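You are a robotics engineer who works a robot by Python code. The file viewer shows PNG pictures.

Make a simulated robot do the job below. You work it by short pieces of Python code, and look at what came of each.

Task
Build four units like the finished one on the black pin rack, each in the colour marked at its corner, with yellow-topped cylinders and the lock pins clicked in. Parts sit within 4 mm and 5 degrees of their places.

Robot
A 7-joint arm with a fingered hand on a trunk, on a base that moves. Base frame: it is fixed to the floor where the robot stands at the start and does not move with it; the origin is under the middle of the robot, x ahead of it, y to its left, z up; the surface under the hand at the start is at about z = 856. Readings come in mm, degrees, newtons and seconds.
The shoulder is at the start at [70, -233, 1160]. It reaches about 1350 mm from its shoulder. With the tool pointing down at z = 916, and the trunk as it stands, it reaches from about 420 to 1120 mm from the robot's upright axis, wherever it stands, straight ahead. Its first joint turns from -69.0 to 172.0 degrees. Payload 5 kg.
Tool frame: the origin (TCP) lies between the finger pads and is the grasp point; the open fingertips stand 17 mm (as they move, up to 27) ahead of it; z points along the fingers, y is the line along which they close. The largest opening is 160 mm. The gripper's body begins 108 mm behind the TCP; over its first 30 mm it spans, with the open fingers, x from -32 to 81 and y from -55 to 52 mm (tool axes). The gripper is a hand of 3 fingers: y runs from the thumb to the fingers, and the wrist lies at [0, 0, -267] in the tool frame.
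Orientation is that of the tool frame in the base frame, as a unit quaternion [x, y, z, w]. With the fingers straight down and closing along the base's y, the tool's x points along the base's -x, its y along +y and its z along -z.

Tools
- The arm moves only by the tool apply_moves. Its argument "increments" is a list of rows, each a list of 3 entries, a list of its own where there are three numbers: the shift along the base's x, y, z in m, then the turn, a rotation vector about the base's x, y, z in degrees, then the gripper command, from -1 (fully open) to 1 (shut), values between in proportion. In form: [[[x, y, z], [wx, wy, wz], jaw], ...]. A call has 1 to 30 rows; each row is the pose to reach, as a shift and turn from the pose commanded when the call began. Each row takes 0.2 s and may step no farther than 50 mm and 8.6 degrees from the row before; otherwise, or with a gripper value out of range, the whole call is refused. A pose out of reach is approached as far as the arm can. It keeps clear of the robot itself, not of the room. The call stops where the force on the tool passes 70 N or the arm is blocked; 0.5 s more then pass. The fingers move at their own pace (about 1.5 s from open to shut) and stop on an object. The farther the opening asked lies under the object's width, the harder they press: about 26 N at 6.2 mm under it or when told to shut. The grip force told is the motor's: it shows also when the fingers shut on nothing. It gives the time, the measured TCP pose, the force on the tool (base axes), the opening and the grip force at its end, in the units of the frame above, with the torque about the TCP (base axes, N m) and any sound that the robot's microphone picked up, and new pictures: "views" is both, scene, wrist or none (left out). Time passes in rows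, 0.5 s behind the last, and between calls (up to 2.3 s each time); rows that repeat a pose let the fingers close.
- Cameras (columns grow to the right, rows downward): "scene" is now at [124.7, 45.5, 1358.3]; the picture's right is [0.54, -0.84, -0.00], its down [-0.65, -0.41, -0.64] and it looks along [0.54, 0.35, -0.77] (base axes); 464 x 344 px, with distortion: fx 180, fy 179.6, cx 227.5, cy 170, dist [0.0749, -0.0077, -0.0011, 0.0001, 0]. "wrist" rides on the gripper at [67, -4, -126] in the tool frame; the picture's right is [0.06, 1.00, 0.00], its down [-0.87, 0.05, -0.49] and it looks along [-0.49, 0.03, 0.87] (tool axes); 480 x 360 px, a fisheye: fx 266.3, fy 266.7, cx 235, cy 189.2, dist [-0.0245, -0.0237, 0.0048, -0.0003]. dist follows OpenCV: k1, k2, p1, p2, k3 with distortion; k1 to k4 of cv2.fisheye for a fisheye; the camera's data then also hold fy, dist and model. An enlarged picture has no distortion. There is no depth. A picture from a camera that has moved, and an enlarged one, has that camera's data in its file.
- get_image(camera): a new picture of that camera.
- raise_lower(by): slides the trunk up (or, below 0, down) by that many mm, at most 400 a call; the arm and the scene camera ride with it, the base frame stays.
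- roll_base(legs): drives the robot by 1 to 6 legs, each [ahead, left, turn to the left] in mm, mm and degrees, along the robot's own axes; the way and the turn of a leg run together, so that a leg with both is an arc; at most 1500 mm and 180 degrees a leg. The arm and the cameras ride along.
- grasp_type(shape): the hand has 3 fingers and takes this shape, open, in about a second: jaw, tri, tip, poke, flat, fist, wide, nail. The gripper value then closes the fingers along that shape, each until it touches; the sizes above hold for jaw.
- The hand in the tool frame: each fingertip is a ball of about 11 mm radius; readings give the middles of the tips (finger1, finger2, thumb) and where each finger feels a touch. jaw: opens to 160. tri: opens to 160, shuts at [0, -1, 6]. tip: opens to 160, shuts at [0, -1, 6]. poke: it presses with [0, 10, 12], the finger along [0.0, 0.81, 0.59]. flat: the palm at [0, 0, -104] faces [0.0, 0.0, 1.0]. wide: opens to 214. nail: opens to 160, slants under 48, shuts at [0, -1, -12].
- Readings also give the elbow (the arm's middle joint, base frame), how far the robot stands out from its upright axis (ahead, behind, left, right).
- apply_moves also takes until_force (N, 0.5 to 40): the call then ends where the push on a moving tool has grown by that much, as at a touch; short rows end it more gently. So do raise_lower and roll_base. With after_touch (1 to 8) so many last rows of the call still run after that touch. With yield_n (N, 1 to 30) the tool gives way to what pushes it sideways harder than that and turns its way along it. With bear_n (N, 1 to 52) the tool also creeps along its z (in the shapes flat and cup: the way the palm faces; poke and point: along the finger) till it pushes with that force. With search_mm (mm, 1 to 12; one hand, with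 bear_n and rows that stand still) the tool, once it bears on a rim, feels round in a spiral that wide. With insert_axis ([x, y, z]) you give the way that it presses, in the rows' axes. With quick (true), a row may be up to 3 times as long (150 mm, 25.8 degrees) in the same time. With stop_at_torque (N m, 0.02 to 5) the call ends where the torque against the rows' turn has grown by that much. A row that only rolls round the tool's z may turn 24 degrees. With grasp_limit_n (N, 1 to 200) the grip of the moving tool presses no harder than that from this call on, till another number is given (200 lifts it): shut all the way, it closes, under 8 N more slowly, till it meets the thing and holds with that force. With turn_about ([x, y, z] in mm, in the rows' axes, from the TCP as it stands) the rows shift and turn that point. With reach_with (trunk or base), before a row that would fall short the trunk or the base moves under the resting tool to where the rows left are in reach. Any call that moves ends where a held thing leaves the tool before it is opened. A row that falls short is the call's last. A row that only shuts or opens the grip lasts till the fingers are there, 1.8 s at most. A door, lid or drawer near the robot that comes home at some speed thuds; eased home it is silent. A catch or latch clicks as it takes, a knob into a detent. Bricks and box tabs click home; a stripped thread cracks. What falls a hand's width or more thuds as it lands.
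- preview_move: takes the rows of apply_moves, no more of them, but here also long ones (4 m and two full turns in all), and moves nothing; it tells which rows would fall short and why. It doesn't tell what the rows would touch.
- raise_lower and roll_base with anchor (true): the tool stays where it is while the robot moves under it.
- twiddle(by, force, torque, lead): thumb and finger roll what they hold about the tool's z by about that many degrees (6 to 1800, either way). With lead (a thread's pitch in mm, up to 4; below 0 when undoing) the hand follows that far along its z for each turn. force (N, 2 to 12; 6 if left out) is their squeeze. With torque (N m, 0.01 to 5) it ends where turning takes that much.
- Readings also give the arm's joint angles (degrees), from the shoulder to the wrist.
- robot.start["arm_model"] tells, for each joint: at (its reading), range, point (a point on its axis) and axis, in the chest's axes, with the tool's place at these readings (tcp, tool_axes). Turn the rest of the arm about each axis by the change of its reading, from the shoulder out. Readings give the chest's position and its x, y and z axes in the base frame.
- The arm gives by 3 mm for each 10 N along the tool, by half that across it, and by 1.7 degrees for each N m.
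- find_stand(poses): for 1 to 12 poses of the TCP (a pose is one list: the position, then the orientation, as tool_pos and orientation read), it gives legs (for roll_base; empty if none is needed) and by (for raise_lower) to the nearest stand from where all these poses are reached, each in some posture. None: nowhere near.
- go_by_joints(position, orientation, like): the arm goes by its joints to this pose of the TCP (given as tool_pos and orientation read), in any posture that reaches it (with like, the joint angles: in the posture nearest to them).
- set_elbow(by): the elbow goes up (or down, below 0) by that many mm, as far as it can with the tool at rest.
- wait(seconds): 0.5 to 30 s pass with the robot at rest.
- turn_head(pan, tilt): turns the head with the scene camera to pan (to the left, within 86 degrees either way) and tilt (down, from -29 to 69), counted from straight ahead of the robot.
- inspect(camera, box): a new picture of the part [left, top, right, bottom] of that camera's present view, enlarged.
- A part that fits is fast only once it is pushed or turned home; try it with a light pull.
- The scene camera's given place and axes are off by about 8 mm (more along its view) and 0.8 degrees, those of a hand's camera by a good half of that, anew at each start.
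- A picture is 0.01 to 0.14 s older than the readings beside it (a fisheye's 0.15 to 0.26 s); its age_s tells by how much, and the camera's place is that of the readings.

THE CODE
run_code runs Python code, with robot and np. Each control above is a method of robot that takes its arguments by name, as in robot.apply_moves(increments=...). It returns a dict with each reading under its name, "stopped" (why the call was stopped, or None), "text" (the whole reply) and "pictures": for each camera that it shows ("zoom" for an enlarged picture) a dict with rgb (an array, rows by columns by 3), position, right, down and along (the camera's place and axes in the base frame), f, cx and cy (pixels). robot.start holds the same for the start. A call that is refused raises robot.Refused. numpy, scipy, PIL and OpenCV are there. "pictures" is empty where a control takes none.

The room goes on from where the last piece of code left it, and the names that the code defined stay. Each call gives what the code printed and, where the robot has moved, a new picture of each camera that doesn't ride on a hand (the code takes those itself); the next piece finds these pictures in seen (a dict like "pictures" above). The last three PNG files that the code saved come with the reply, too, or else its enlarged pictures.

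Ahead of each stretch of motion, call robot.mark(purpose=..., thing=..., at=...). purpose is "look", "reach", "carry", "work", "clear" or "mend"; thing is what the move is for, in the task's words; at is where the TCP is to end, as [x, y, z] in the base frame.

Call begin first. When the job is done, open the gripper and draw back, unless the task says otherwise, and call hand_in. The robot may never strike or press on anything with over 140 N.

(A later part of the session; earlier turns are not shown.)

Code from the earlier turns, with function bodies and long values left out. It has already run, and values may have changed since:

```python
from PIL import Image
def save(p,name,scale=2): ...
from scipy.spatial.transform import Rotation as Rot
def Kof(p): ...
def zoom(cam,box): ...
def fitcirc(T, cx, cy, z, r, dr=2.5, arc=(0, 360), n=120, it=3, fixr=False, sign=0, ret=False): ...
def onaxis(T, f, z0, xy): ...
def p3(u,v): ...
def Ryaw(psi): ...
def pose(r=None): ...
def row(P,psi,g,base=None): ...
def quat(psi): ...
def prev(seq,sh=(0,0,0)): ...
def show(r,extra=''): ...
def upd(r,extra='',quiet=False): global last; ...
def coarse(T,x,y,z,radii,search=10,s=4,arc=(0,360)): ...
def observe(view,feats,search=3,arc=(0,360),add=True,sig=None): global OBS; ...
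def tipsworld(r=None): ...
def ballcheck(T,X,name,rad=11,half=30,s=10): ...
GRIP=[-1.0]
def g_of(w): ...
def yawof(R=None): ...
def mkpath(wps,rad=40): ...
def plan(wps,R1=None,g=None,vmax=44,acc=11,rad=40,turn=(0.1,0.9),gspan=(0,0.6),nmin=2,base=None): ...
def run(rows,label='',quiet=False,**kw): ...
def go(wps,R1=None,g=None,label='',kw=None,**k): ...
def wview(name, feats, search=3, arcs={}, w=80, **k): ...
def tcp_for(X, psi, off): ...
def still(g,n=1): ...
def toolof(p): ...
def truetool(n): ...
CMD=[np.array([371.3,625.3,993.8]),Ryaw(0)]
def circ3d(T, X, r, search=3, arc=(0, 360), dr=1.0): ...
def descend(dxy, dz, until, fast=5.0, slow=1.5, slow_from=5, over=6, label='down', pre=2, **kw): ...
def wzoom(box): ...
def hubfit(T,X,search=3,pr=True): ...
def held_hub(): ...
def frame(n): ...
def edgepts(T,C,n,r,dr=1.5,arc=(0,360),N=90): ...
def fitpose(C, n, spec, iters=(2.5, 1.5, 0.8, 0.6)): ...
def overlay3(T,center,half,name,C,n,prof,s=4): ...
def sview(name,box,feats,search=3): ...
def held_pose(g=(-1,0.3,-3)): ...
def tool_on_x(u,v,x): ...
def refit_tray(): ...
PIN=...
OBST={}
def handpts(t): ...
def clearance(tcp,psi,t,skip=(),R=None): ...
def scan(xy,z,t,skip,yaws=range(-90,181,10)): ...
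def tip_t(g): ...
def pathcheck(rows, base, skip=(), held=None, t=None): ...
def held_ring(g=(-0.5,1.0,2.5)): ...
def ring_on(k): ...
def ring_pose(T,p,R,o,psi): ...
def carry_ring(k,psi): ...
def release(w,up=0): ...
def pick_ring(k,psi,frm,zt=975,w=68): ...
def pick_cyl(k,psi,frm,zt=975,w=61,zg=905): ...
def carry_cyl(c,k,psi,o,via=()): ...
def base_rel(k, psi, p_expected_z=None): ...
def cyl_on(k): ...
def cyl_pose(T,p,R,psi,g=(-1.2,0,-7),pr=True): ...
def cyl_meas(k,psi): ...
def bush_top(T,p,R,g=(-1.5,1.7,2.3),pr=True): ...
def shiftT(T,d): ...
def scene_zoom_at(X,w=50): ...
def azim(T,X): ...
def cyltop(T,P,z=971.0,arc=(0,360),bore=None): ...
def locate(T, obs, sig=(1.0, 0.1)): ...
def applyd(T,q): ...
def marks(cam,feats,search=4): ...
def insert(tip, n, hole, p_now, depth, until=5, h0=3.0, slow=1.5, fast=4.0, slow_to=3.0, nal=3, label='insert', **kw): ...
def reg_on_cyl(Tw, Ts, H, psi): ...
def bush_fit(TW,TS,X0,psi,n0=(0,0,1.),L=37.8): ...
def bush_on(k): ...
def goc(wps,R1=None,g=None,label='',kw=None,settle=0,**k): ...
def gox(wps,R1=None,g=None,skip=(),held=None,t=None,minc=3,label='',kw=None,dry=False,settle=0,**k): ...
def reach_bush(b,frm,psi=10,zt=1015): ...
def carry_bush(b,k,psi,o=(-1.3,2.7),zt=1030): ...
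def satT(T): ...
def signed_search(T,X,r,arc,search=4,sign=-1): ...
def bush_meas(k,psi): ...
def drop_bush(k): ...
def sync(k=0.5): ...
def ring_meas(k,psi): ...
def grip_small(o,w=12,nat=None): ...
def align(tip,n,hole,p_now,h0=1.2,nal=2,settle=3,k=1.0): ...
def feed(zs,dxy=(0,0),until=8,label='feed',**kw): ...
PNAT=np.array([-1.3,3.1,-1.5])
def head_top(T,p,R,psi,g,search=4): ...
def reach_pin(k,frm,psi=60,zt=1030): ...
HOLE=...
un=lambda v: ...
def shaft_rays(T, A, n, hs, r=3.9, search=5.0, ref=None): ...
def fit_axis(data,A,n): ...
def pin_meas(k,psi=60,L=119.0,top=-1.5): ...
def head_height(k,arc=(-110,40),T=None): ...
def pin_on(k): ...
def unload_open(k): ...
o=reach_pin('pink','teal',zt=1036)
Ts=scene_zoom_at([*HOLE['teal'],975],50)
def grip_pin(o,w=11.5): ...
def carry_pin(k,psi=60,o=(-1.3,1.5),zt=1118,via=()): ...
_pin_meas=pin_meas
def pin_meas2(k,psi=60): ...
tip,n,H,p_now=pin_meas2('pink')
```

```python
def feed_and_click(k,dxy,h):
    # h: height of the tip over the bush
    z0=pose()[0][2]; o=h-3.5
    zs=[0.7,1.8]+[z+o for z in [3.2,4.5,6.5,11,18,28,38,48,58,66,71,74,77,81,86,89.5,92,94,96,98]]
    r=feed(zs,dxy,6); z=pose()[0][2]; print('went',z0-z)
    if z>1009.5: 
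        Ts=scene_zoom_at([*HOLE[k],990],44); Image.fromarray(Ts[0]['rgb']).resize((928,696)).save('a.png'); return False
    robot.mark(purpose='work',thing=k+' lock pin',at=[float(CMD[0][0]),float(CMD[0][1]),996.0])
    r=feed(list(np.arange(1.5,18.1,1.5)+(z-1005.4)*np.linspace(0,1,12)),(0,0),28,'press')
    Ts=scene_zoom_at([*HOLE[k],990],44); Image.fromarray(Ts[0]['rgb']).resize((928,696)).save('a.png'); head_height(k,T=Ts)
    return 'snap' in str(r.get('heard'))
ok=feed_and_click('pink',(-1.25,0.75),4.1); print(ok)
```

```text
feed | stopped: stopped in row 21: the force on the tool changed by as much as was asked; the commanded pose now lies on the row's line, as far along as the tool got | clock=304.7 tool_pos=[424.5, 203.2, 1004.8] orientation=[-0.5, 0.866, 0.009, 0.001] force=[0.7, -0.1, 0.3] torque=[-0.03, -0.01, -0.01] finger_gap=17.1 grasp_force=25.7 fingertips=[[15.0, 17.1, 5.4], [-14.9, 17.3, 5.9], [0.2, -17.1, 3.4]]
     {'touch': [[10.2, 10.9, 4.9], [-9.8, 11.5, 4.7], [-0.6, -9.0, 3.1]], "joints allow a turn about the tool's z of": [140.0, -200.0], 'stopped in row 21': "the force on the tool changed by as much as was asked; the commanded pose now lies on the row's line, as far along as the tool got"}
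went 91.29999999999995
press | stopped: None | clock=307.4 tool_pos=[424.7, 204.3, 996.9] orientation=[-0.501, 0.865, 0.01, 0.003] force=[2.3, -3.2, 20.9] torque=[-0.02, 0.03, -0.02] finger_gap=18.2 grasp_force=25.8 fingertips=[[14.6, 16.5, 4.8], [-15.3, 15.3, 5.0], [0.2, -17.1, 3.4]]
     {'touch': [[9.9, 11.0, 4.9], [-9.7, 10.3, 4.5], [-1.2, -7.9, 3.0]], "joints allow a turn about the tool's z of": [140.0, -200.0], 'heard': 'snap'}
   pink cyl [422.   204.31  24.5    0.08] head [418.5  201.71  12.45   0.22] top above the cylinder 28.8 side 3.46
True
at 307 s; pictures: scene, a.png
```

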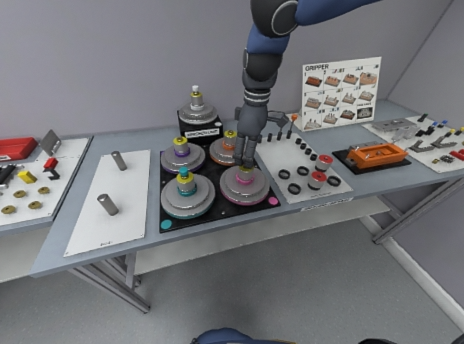

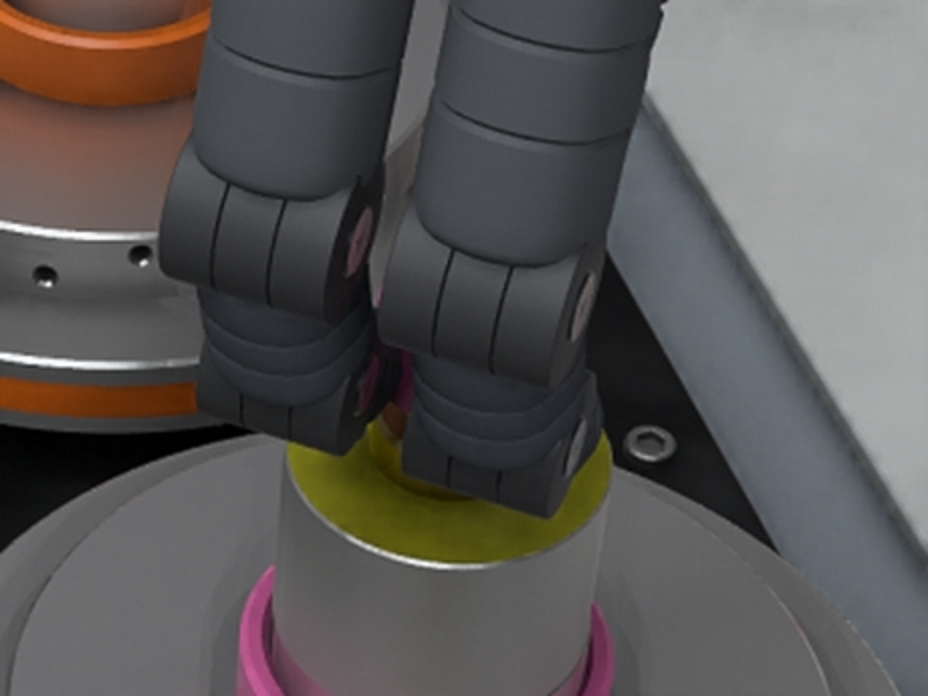

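```python
unload_open('pink')
o=reach_pin('purple','pink',zt=1036)
Ts=scene_zoom_at([*HOLE['pink'],975],50); Image.fromarray(Ts[0]['rgb']).resize((928,696)).save('c.png'); head_height('pink',(-90,90),Ts)
```

```text
unload+open | stopped: None | clock=309.1 tool_pos=[424.0, 204.1, 998.7] orientation=[-0.5, 0.866, 0.01, 0.001] force=[0.5, 0.1, -0.8] torque=[-0.02, 0.04, -0.01] finger_gap=35.8 grasp_force=0.2 fingertips=[[14.2, 27.2, 5.9], [-14.7, 28.2, 5.9], [-1.5, -28.9, 5.6]]
     {"joints allow a turn about the tool's z of": [140.0, -200.0]}
  clear ((14.4, 'pin_orange', 15), (1000000000.0, None, None)) 16 every row is in reach
 (18 rows) | stopped: None | clock=312.8 tool_pos=[717.0, -22.1, 974.4] orientation=[-0.501, 0.865, 0.0, 0.002] force=[-0.1, 0.0, -0.5] torque=[-0.04, 0.02, -0.02] finger_gap=36.1 grasp_force=0.0 fingertips=[[14.5, 27.3, 5.5], [-14.7, 28.2, 5.9], [-0.1, -29.6, 5.9]]
     {'mean force': [0.04, 0.13, -0.24], "joints allow a turn about the tool's z of": [190.0, -160.0]}
   cmd [716.13 -23.08 974.2 ] meas-cmd [0.87 0.98 0.2 ] [ 0.11 -0.2   0.16]
  head [716.01 -20.52  12.42   0.01] bottom edge [715.92 -20.8   12.15   0.02]
  in tool [-2.81  2.98 -1.5 ] by size [-0.36  2.88 -5.79]
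   pink cyl [422.17 204.29  24.5    0.01] head [421.63 204.66  12.45   0.11] top above the cylinder 30.6 side -0.21
at 313 s; pictures: scene, b.png, a.png, c.png
```

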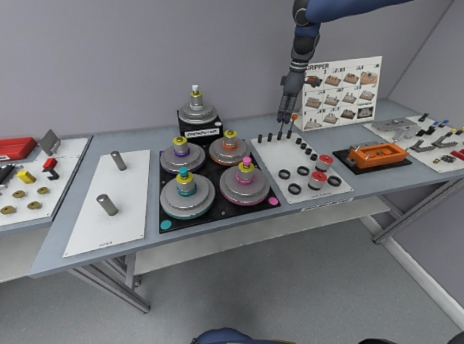

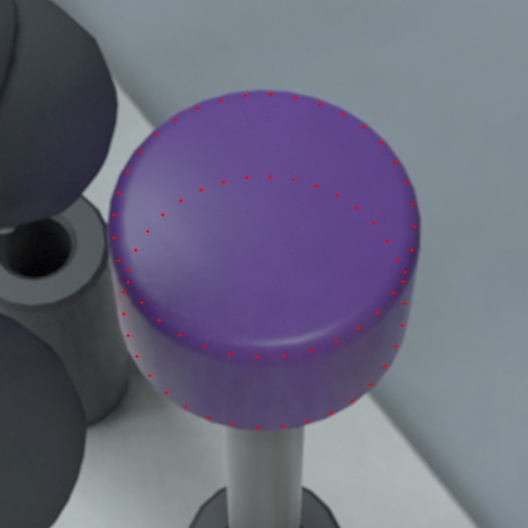

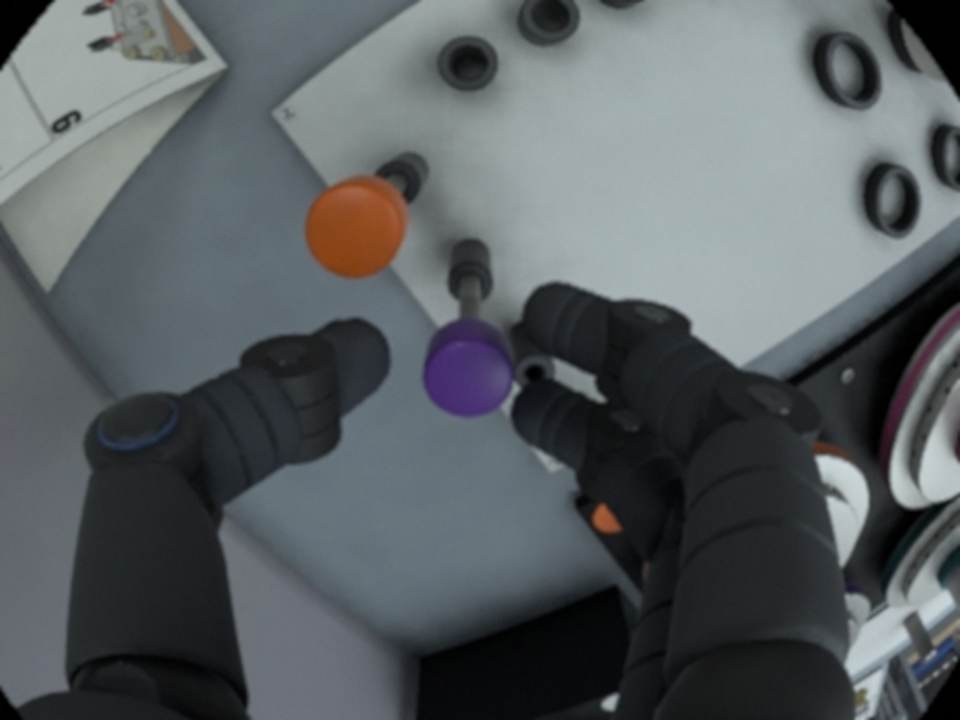

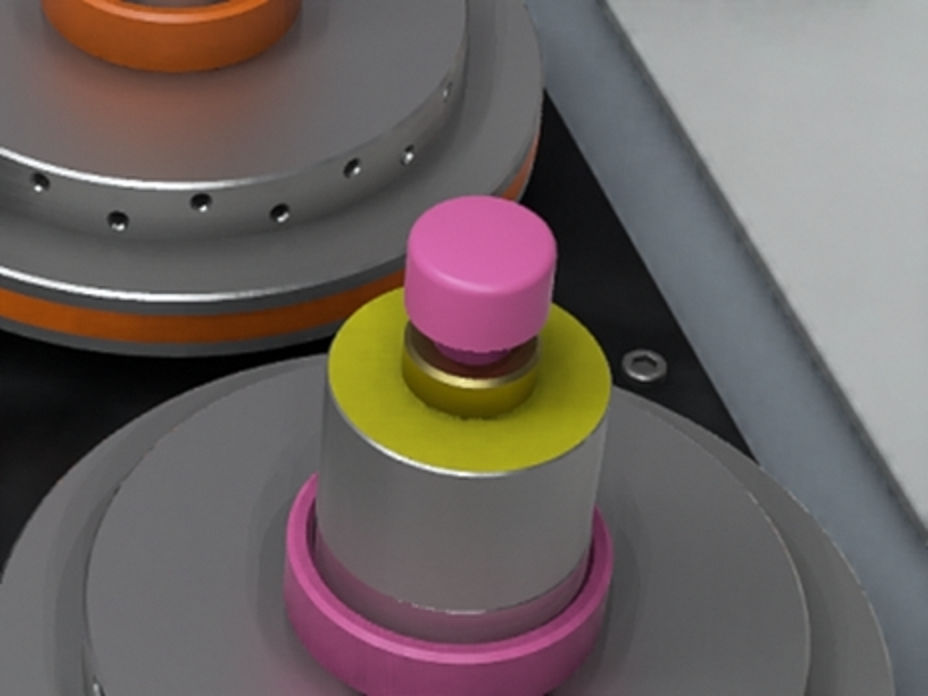

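```python
grip_pin(o)
carry_pin('purple',o=(-2.5,1.0))
tip,n,H,p_now=pin_meas2('purple')
```

```text
close | stopped: None | clock=314.5 tool_pos=[717.4, -21.3, 973.3] orientation=[-0.501, 0.865, 0.001, 0.001] force=[1.0, 0.2, -0.1] torque=[-0.01, 0.02, -0.01] finger_gap=15.9 grasp_force=19.1 fingertips=[[15.5, 15.2, 6.3], [-15.4, 17.8, 5.8], [-0.1, -17.4, 2.9]]
     {'mean force': [-0.08, -0.06, -0.18], 'touch': [[8.7, 11.4, 6.4], [-10.8, 12.3, 6.6], [-0.8, -8.7, 3.6]], "joints allow a turn about the tool's z of": [190.0, -160.0]}
  clear ((16.5, 'pin_orange', 0), (6.8, 'unit_purple', 19)) 20 every row is in reach
 (23 rows) | stopped: None | clock=319.3 tool_pos=[586.2, 420.4, 1103.2] orientation=[-0.5, 0.866, -0.002, 0.0] force=[0.3, -0.3, -0.3] torque=[0.01, 0.0, -0.01] finger_gap=15.0 grasp_force=14.5 fingertips=[[15.5, 15.2, 6.3], [-15.4, 17.8, 5.8], [-0.4, -18.0, 4.2]]
     {'mean force': [-0.23, 0.0, -0.43], 'touch': [[9.2, 11.1, 6.2], [-10.0, 11.3, 6.6], [-0.7, -8.5, 4.8]], "joints allow a turn about the tool's z of": [150.0, -210.0]}
   cmd [ 586.47  420.83 1101.8 ] meas-cmd [-0.27 -0.43  1.4 ] [-0.2  -0.11  0.  ]
  hole scene [586.96 423.23   5.15   0.09] [586.41 423.17  24.5    0.02] wrist [587.35 422.93  11.03   0.01] [587.44 423.05  24.81   0.02]
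  axis res [0.2 0.  0.  0.  0.1 0.  0.  0.  0.  0.1 0.1 0.1 0.  0.  0.  0.1 0.2 0.3
 0.1 0.1 0.1 0.  0.  0.  0. ] r 3.95 3.9
  ends [np.float64(-1.40000000000002), np.float64(-4.9000000000000075)] tip [584.49 420.63 983.43] tilt [-0.31  0.71] d [ 2.36  2.87 -5.63] head in tool [-1.47  2.41 -1.49] length 120.21354085155951
  => tip [584.46 420.69 988.34] d [  2.39   2.81 -10.54]
at 319 s; pictures: scene, a.png, b.png
```

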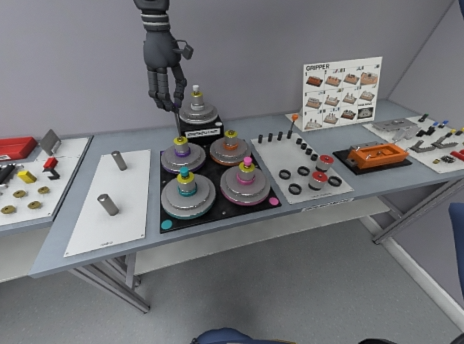

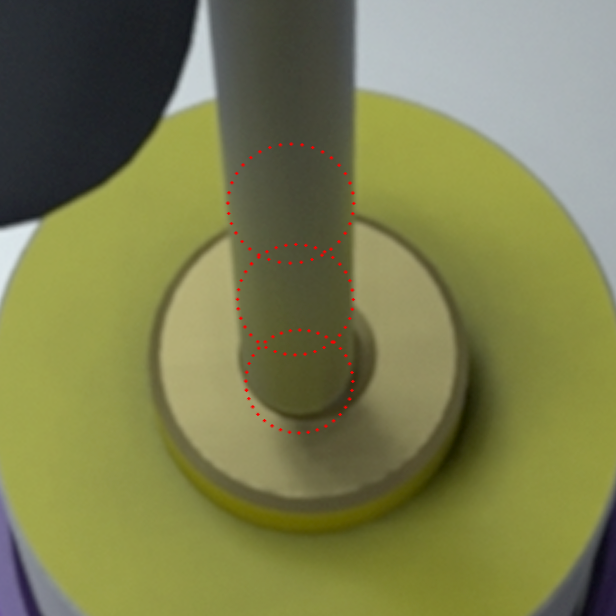

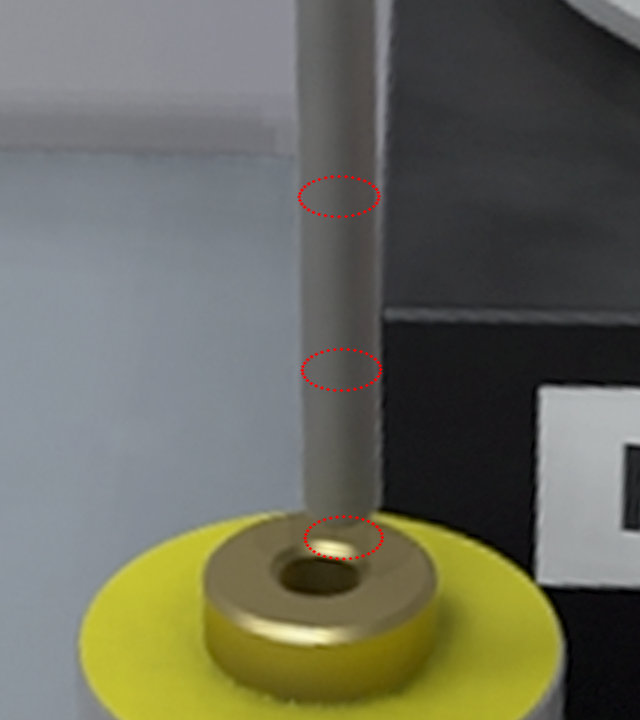

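```python
def pin_in(k,tip,n,hole,p_now):
    rv=np.degrees(np.cross(n,[0,0,1.])); Rr=Rot.from_rotvec(rv,degrees=True); arm=p_now-tip; rows=[]; g=GRIP[0]
    def add(tp,s): rows.append([list(map(float,(tp+Rot.from_rotvec(rv*s,degrees=True).apply(arm)-p_now)/1000)),list(map(float,rv*s)),g])
    tgt=hole+[0,0,4.0]
    for s,u in ((0.5,0.3),(1,0.65),(1,1)): add(tip+(tgt-tip)*np.array([s,s,u]),s)
    for z in [-2.5,-1,0.5,2.5,7,15,25,35,45,55,63,68,71,74,78,83,86.5,89,91,93,95]: add(hole-[0,0,z],1)
    r=run(rows,'feed',until_force=6); z=pose()[0][2]
    end=CMD[0]+np.array(rows[-1][0])*1000; CMD[1]=Rr*CMD[1]; CMD[0]=end if r['stopped'] is None else np.array([end[0],end[1],z])
    if z>1009.5 or r['stopped'] is None:
        Ts=scene_zoom_at([*HOLE[k],990],44); Image.fromarray(Ts[0]['rgb']).resize((928,696)).save('a.png'); return False
    robot.mark(purpose='work',thing=k+' lock pin',at=[float(CMD[0][0]),float(CMD[0][1]),996.0])
    r=feed(list(np.arange(1.5,18.1,1.5)+(z-1005.4)*np.linspace(0,1,12)),(0,0),28,'press')
    Ts=scene_zoom_at([*HOLE[k],990],44); Image.fromarray(Ts[0]['rgb']).resize((928,696)).save('a.png')
    return 'snap' in str(r.get('heard'))
ok=pin_in('purple',tip,n,H,p_now); print(ok)
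```

```text
feed | stopped: stopped in row 22: the force on the tool changed by as much as was asked; the commanded pose now lies on the row's line, as far along as the tool got | clock=325.3 tool_pos=[588.7, 422.5, 1005.6] orientation=[-0.501, 0.866, 0.005, -0.003] force=[0.4, 0.5, -0.5] torque=[-0.02, 0.0, -0.01] finger_gap=15.4 grasp_force=16.1 fingertips=[[15.5, 15.2, 6.3], [-15.4, 17.8, 5.8], [-0.4, -18.0, 4.2]]
     {'touch': [[9.1, 10.8, 6.0], [-11.0, 11.7, 6.4], [-0.8, -8.8, 3.4]], "joints allow a turn about the tool's z of": [150.0, -210.0], 'stopped in row 22': "the force on the tool changed by as much as was asked; the commanded pose now lies on the row's line, as far along as the tool got"}
press | stopped: None | clock=328.2 tool_pos=[589.5, 422.9, 995.4] orientation=[-0.5, 0.866, 0.006, 0.0] force=[1.7, -0.4, 19.9] torque=[0.04, 0.05, -0.02] finger_gap=17.4 grasp_force=24.3 fingertips=[[14.7, 15.6, 4.9], [-15.2, 16.7, 4.8], [-0.9, -16.8, 3.1]]
     {'touch': [[9.3, 11.4, 4.8], [-10.1, 12.0, 5.1], [-0.4, -8.9, 4.0]], "joints allow a turn about the tool's z of": [150.0, -210.0], 'heard': 'snap'}
True
at 328 s; pictures: scene, a.png
```

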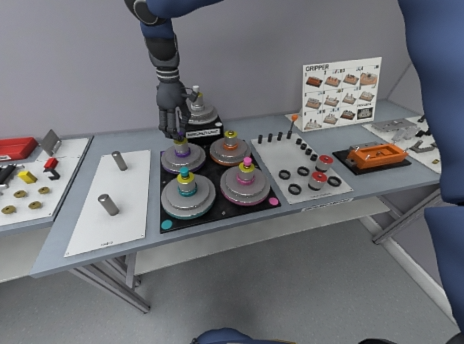

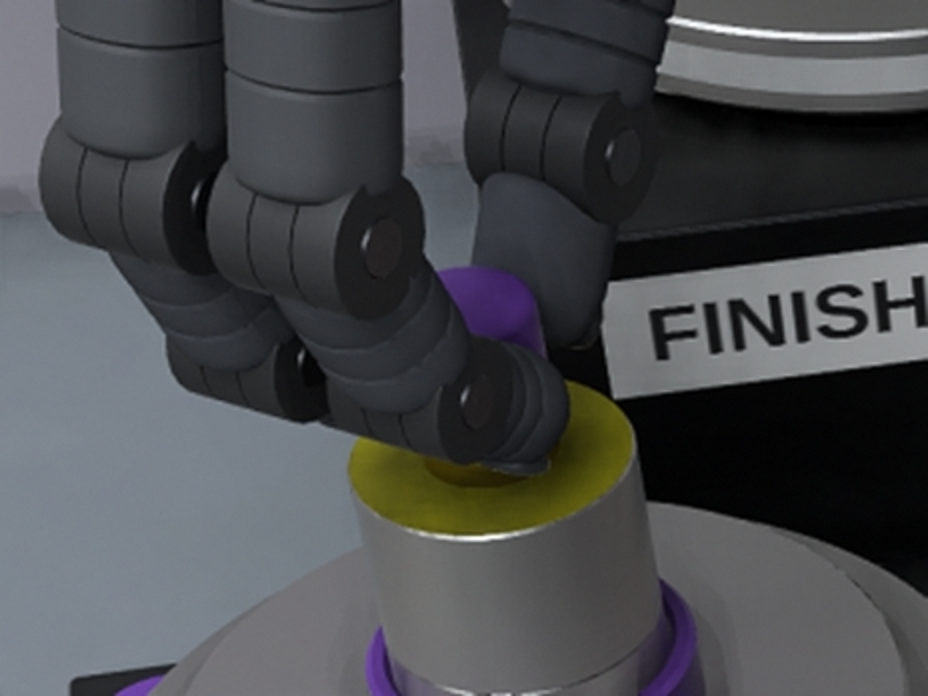

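```python
unload_open('purple')
o=reach_pin('orange','purple',zt=1036)
Ts=scene_zoom_at([*HOLE['purple'],975],50); Image.fromarray(Ts[0]['rgb']).resize((928,696)).save('c.png'); head_height('purple',(-90,90),Ts)
```

```text
unload+open | stopped: None | clock=329.8 tool_pos=[589.5, 422.9, 996.8] orientation=[-0.5, 0.866, 0.005, -0.001] force=[-0.2, -0.9, -0.3] torque=[-0.01, 0.0, 0.0] finger_gap=35.2 grasp_force=0.0 fingertips=[[15.3, 28.6, 7.2], [-15.2, 29.5, 6.6], [0.1, -28.9, 5.7]]
     {"joints allow a turn about the tool's z of": [150.0, -210.0]}
  clear ((39.8, 'unit_orange', 7), (1000000000.0, None, None)) 19 every row is in reach
 (21 rows) | stopped: None | clock=334.4 tool_pos=[724.0, -73.5, 972.7] orientation=[-0.5, 0.866, -0.001, -0.001] force=[0.5, -1.2, -0.1] torque=[0.0, 0.0, 0.01] finger_gap=34.2 grasp_force=0.0 fingertips=[[15.3, 28.6, 7.2], [-15.0, 27.5, 7.5], [0.1, -28.9, 5.7]]
     {'mean force': [-0.12, 0.06, 0.07], "joints allow a turn about the tool's z of": [190.0, -150.0]}
   cmd [723.13 -72.48 974.2 ] meas-cmd [ 0.87 -1.02 -1.5 ] [-0.16  0.04  0.  ]
  head [721.68 -70.56  12.25   0.01] bottom edge [721.67 -70.66  12.15   0.02]
  in tool [-3.29  2.52 -1.51] by size [-1.79  2.47 -4.12]
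   purple cyl [586.31 423.33  24.5    0.09] head [586.61 423.38  12.45   0.19] top above the cylinder 31.3 side 0.01
at 334 s; pictures: scene, b.png, a.png, c.png
```

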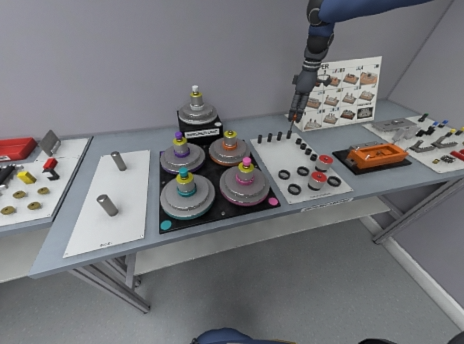

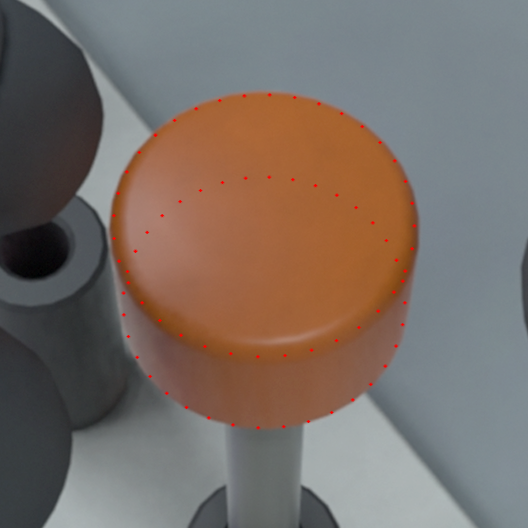

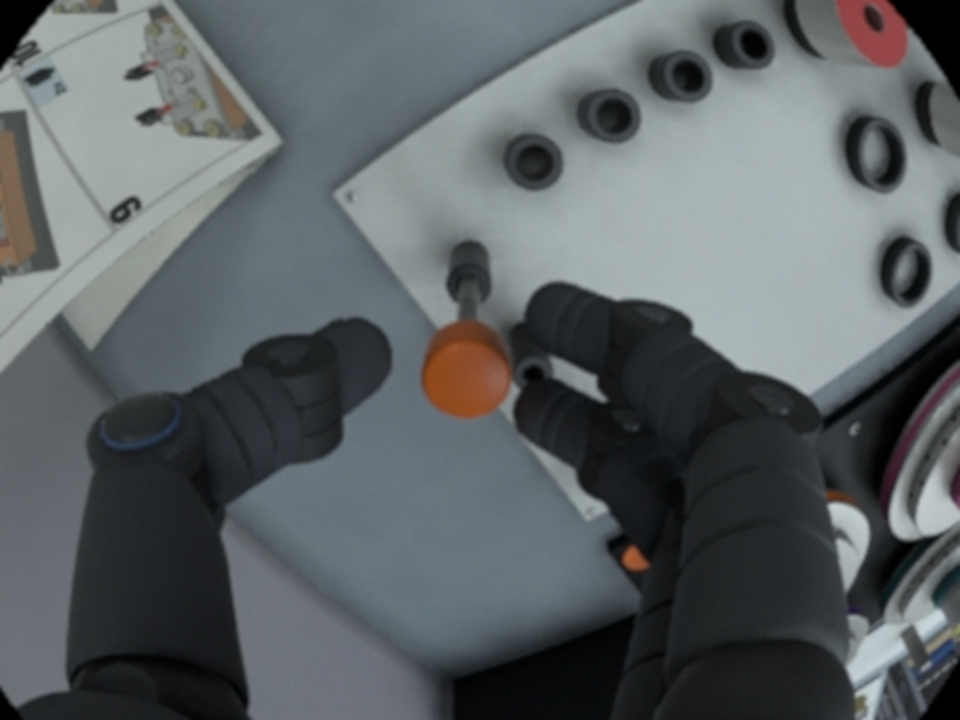

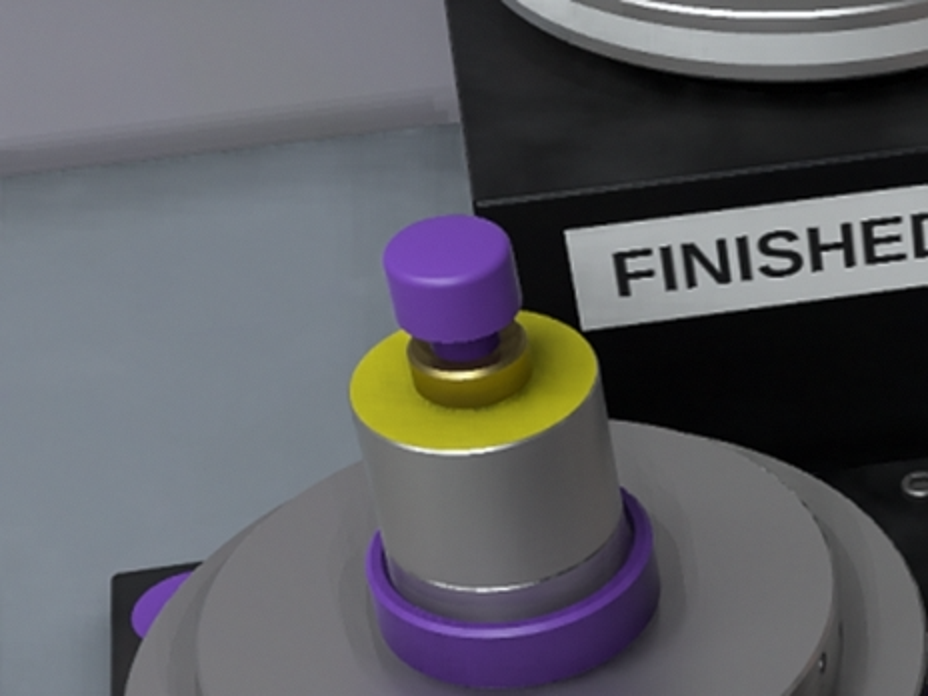

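```python
d=CMD[1].apply(np.array([-4.2,2.55,0.2])-PNAT); D=list(map(float,d/1000))
r=run([[D,[0,0,0],GRIP[0]],[D,[0,0,0],GRIP[0]],[D,[0,0,0],g_of(11)],[D,[0,0,0],g_of(11)]],'close',grasp_limit_n=200); CMD[0]=CMD[0]+d; sync(0.4)
assert r['stopped'] is None and r['grasp_force']>8 and all(t is not None for t in r['touch'])
carry_pin('orange',o=(-2.5,1.0))
tip,n,H,p_now=pin_meas2('orange')
```

```text
close | stopped: None | clock=336.2 tool_pos=[724.3, -71.6, 972.6] orientation=[-0.5, 0.866, 0.0, -0.001] force=[-0.2, 0.5, -0.6] torque=[0.03, 0.02, -0.02] finger_gap=18.3 grasp_force=25.4 fingertips=[[15.1, 16.5, 5.4], [-15.6, 16.9, 4.4], [-0.2, -17.2, 2.4]]
     {'mean force': [0.16, 0.21, -0.11], 'touch': [[8.9, 12.3, 5.4], [-9.5, 11.8, 4.8], [0.5, -8.2, 3.5]], "joints allow a turn about the tool's z of": [190.0, -150.0]}
  clear ((67.0, 'pin_purple', 0), (6.8, 'unit_orange', 15)) 16 every row is in reach
 (19 rows) | stopped: None | clock=340.1 tool_pos=[615.6, 226.7, 1101.4] orientation=[-0.5, 0.866, -0.001, -0.001] force=[0.4, 0.2, -0.7] torque=[-0.01, 0.02, -0.01] finger_gap=17.1 grasp_force=25.8 fingertips=[[15.1, 16.5, 5.4], [-15.6, 16.9, 4.4], [-0.2, -17.2, 2.4]]
     {'mean force': [-0.1, -0.11, -0.86], 'touch': [[9.7, 11.8, 4.7], [-9.9, 12.0, 5.2], [0.2, -8.2, 4.5]], "joints allow a turn about the tool's z of": [160.0, -190.0]}
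   cmd [ 615.02  228.03 1101.8 ] meas-cmd [ 0.58 -1.33 -0.4 ] [-0.16  0.04  0.  ]
  hole scene [616.42 230.19   5.15   0.09] [615.73 230.47  24.5    0.09] wrist [615.5  230.5   11.02   0.01] [615.48 230.78  24.78   0.03]
  axis res [0.1 0.1 0.  0.  0.1 0.  0.  0.  0.  0.  0.  0.  0.  0.1 0.  0.  0.  0.1
 0.1 0.  0.  0.1 0.1 0.1 0. ] r 4.0 3.85
  ends [np.float64(-0.10000000000002451), np.float64(-4.30000000000001)] tip [613.47 228.65 982.45] tilt [-0.99  0.28] d [ 1.93  2.05 -4.65] head in tool [-1.07  2.84 -1.48] length 119.61885643343666
  => tip [613.39 228.67 986.75] d [ 2.01  2.03 -8.95]
at 340 s; pictures: scene, a.png, b.png
```

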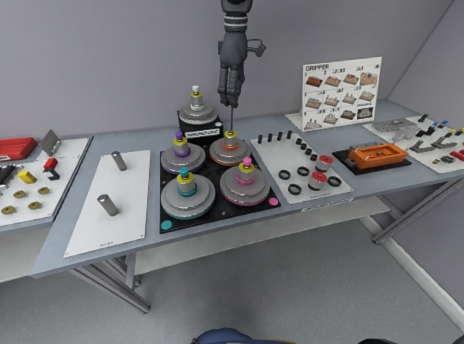

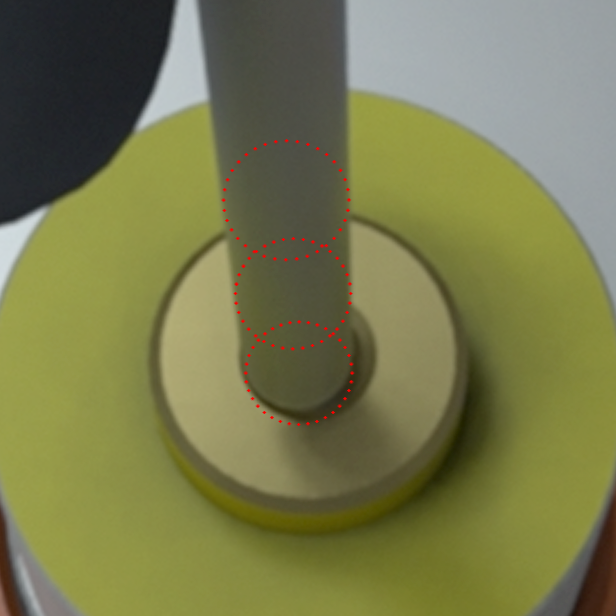

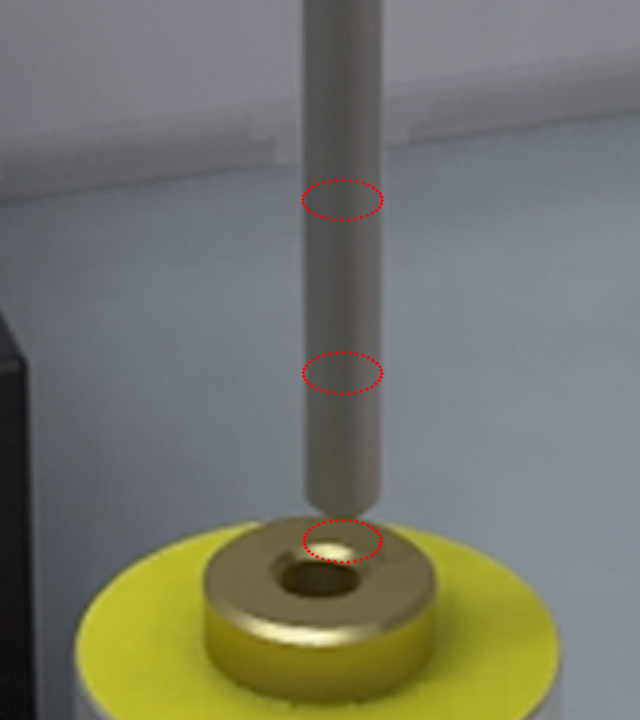

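```python
ok=pin_in('orange',tip,n,H,p_now); print(ok)
```

```text
feed | stopped: stopped in row 24: the force on the tool changed by as much as was asked; the commanded pose now lies on the row's line, as far along as the tool got | clock=346.4 tool_pos=[618.8, 230.2, 1004.0] orientation=[-0.5, 0.866, 0.005, -0.008] force=[0.0, -1.0, 0.4] torque=[0.04, 0.06, 0.0] finger_gap=17.1 grasp_force=26.1 fingertips=[[15.1, 16.5, 5.4], [-15.6, 16.9, 4.4], [-0.2, -17.2, 2.4]]
     {'touch': [[10.1, 11.6, 5.1], [-9.8, 11.3, 5.8], [0.2, -9.4, 3.8]], "joints allow a turn about the tool's z of": [160.0, -190.0], 'stopped in row 24': "the force on the tool changed by as much as was asked; the commanded pose now lies on the row's line, as far along as the tool got"}
press | stopped: None | clock=349.1 tool_pos=[619.0, 229.5, 995.6] orientation=[-0.5, 0.866, 0.005, -0.006] force=[-1.4, -2.2, 20.2] torque=[0.05, 0.09, 0.01] finger_gap=17.6 grasp_force=25.9 fingertips=[[15.1, 16.5, 5.4], [-15.6, 16.9, 4.4], [-0.2, -17.2, 2.4]]
     {'touch': [[10.0, 11.8, 4.5], [-9.6, 12.3, 5.5], [-0.4, -8.0, 2.9]], "joints allow a turn about the tool's z of": [160.0, -190.0], 'heard': 'snap'}
True
at 349 s; pictures: scene, a.png
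```

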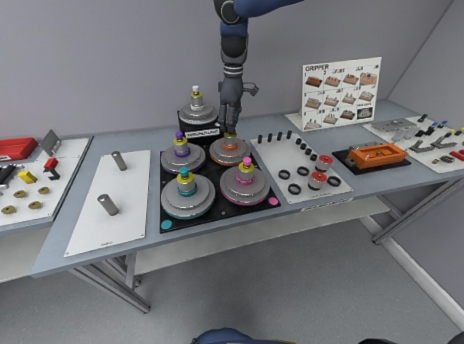

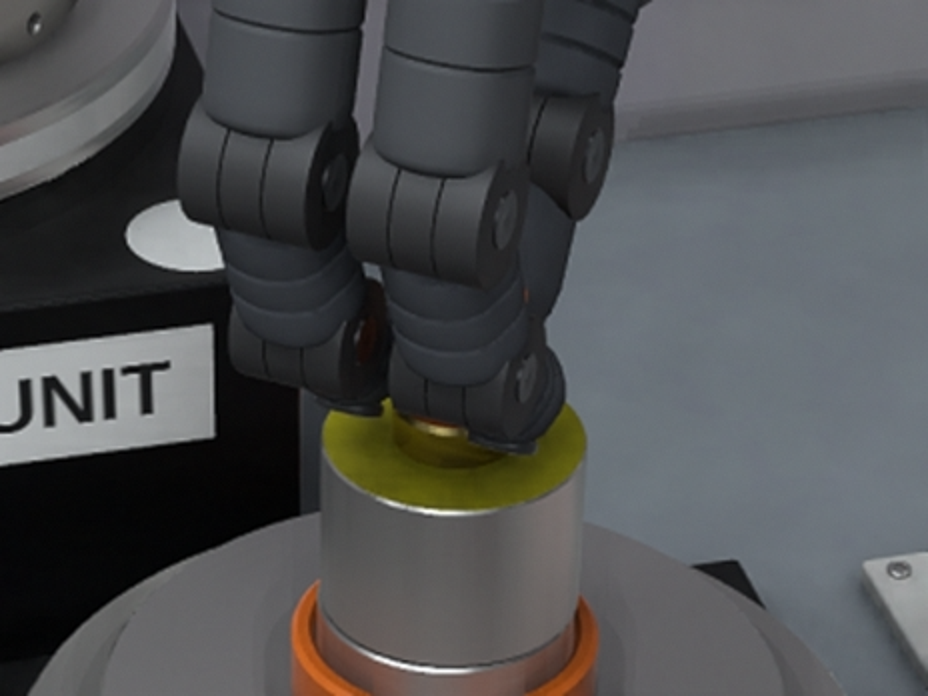

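```python
unload_open('orange')
robot.mark(purpose='clear',thing='orange lock pin',at=[560.0,170.0,1170.0])
gox([[CMD[0][0],CMD[0][1],1100],[560,170,1170]],60,-1.0,skip=['unit_orange'],rad=[55],vmax=40,acc=9,gspan=(0.3,0.95),settle=1)
ims=[]
for k in ('purple','orange','teal','pink'):
    Ts=scene_zoom_at([*HOLE[k],975],50); head_height(k,(-90,90),Ts)
    T2=scene_zoom_at([*HOLE[k],925],84); ims.append(T2[0]['rgb'][:344])
Image.fromarray(np.vstack([np.hstack(ims[:2]),np.hstack(ims[2:])])).save('a.png')
z=zoom('scene',[145,80,345,230]); save(z,'b.png')
```

```text
unload+open | stopped: None | clock=350.8 tool_pos=[619.4, 229.4, 996.1] orientation=[-0.5, 0.866, 0.004, -0.007] force=[-0.8, -0.3, -0.1] torque=[0.01, 0.01, -0.01] finger_gap=34.9 grasp_force=0.0 fingertips=[[14.9, 29.1, 6.5], [-15.1, 27.7, 7.7], [-0.1, -28.8, 4.2]]
     {"joints allow a turn about the tool's z of": [160.0, -190.0]}
  clear ((88.6, 'finished', 0), (1000000000.0, None, None)) 10 every row is in reach
 (11 rows) | stopped: None | clock=353.5 tool_pos=[560.0, 170.8, 1169.4] orientation=[-0.501, 0.865, 0.0, 0.001] force=[-0.9, -0.4, 0.6] torque=[0.01, 0.0, 0.0] finger_gap=159.0 grasp_force=0.1 fingertips=[[14.6, 90.9, 6.4], [-14.7, 89.9, 6.0], [0.5, -91.2, 4.9]]
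     {"joints allow a turn about the tool's z of": [160.0, -180.0]}
   cmd [ 560.  170. 1170.] meas-cmd [ 0.   0.8 -0.6] [ 0.06 -0.1   0.16]
   purple cyl [586.3  423.3   24.5    0.08] head [586.59 423.35  12.45   0.17] top above the cylinder 31.3 side 0.0
   orange cyl [615.23 230.33  24.5    0.02] head [615.37 230.33  12.45   0.17] top above the cylinder 31.2 side -0.02
   teal cyl [394.5  395.72  24.5    0.02] head [394.4  395.82  12.45   0.13] top above the cylinder 31.0 side -0.12
   pink cyl [422.   204.11  24.5    0.01] head [421.55 204.5   12.45   0.11] top above the cylinder 30.6 side -0.26
at 353 s; pictures: scene, a.png, b.png
```

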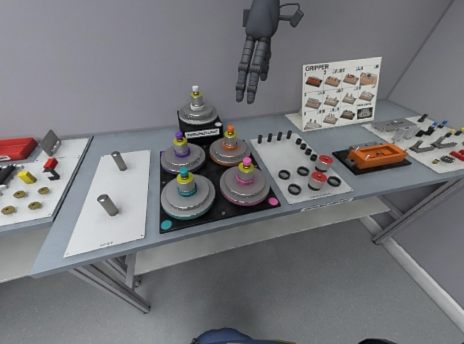

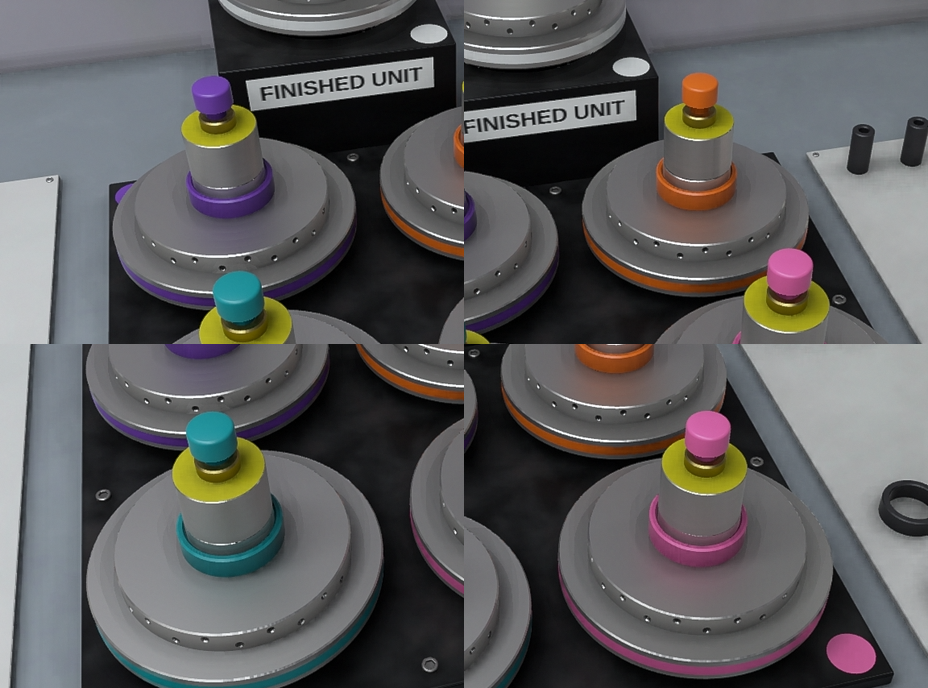

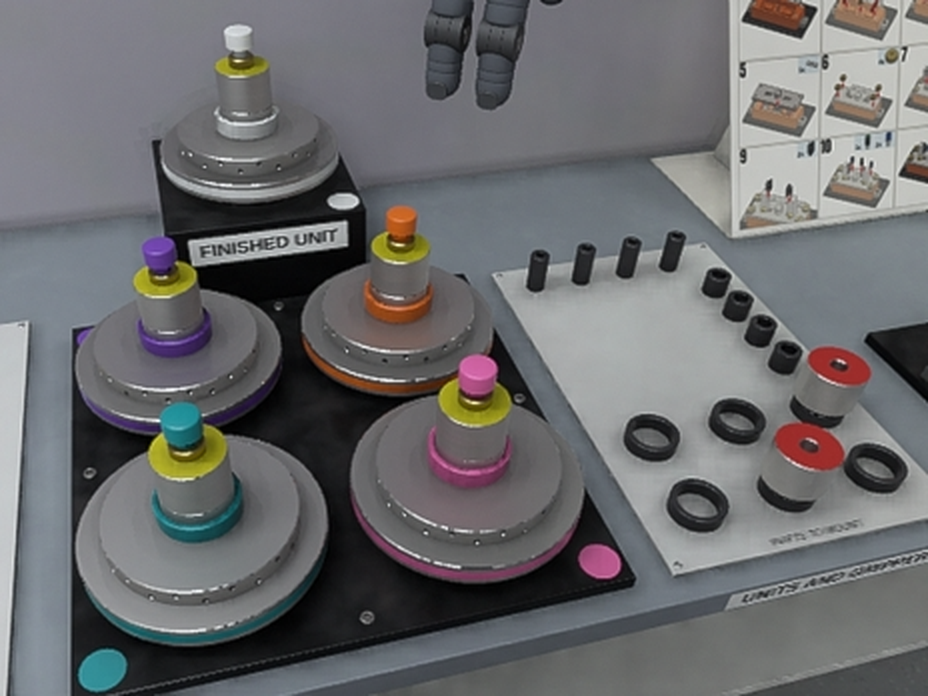

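Request:
hand_in()

```text
Handed in.
```

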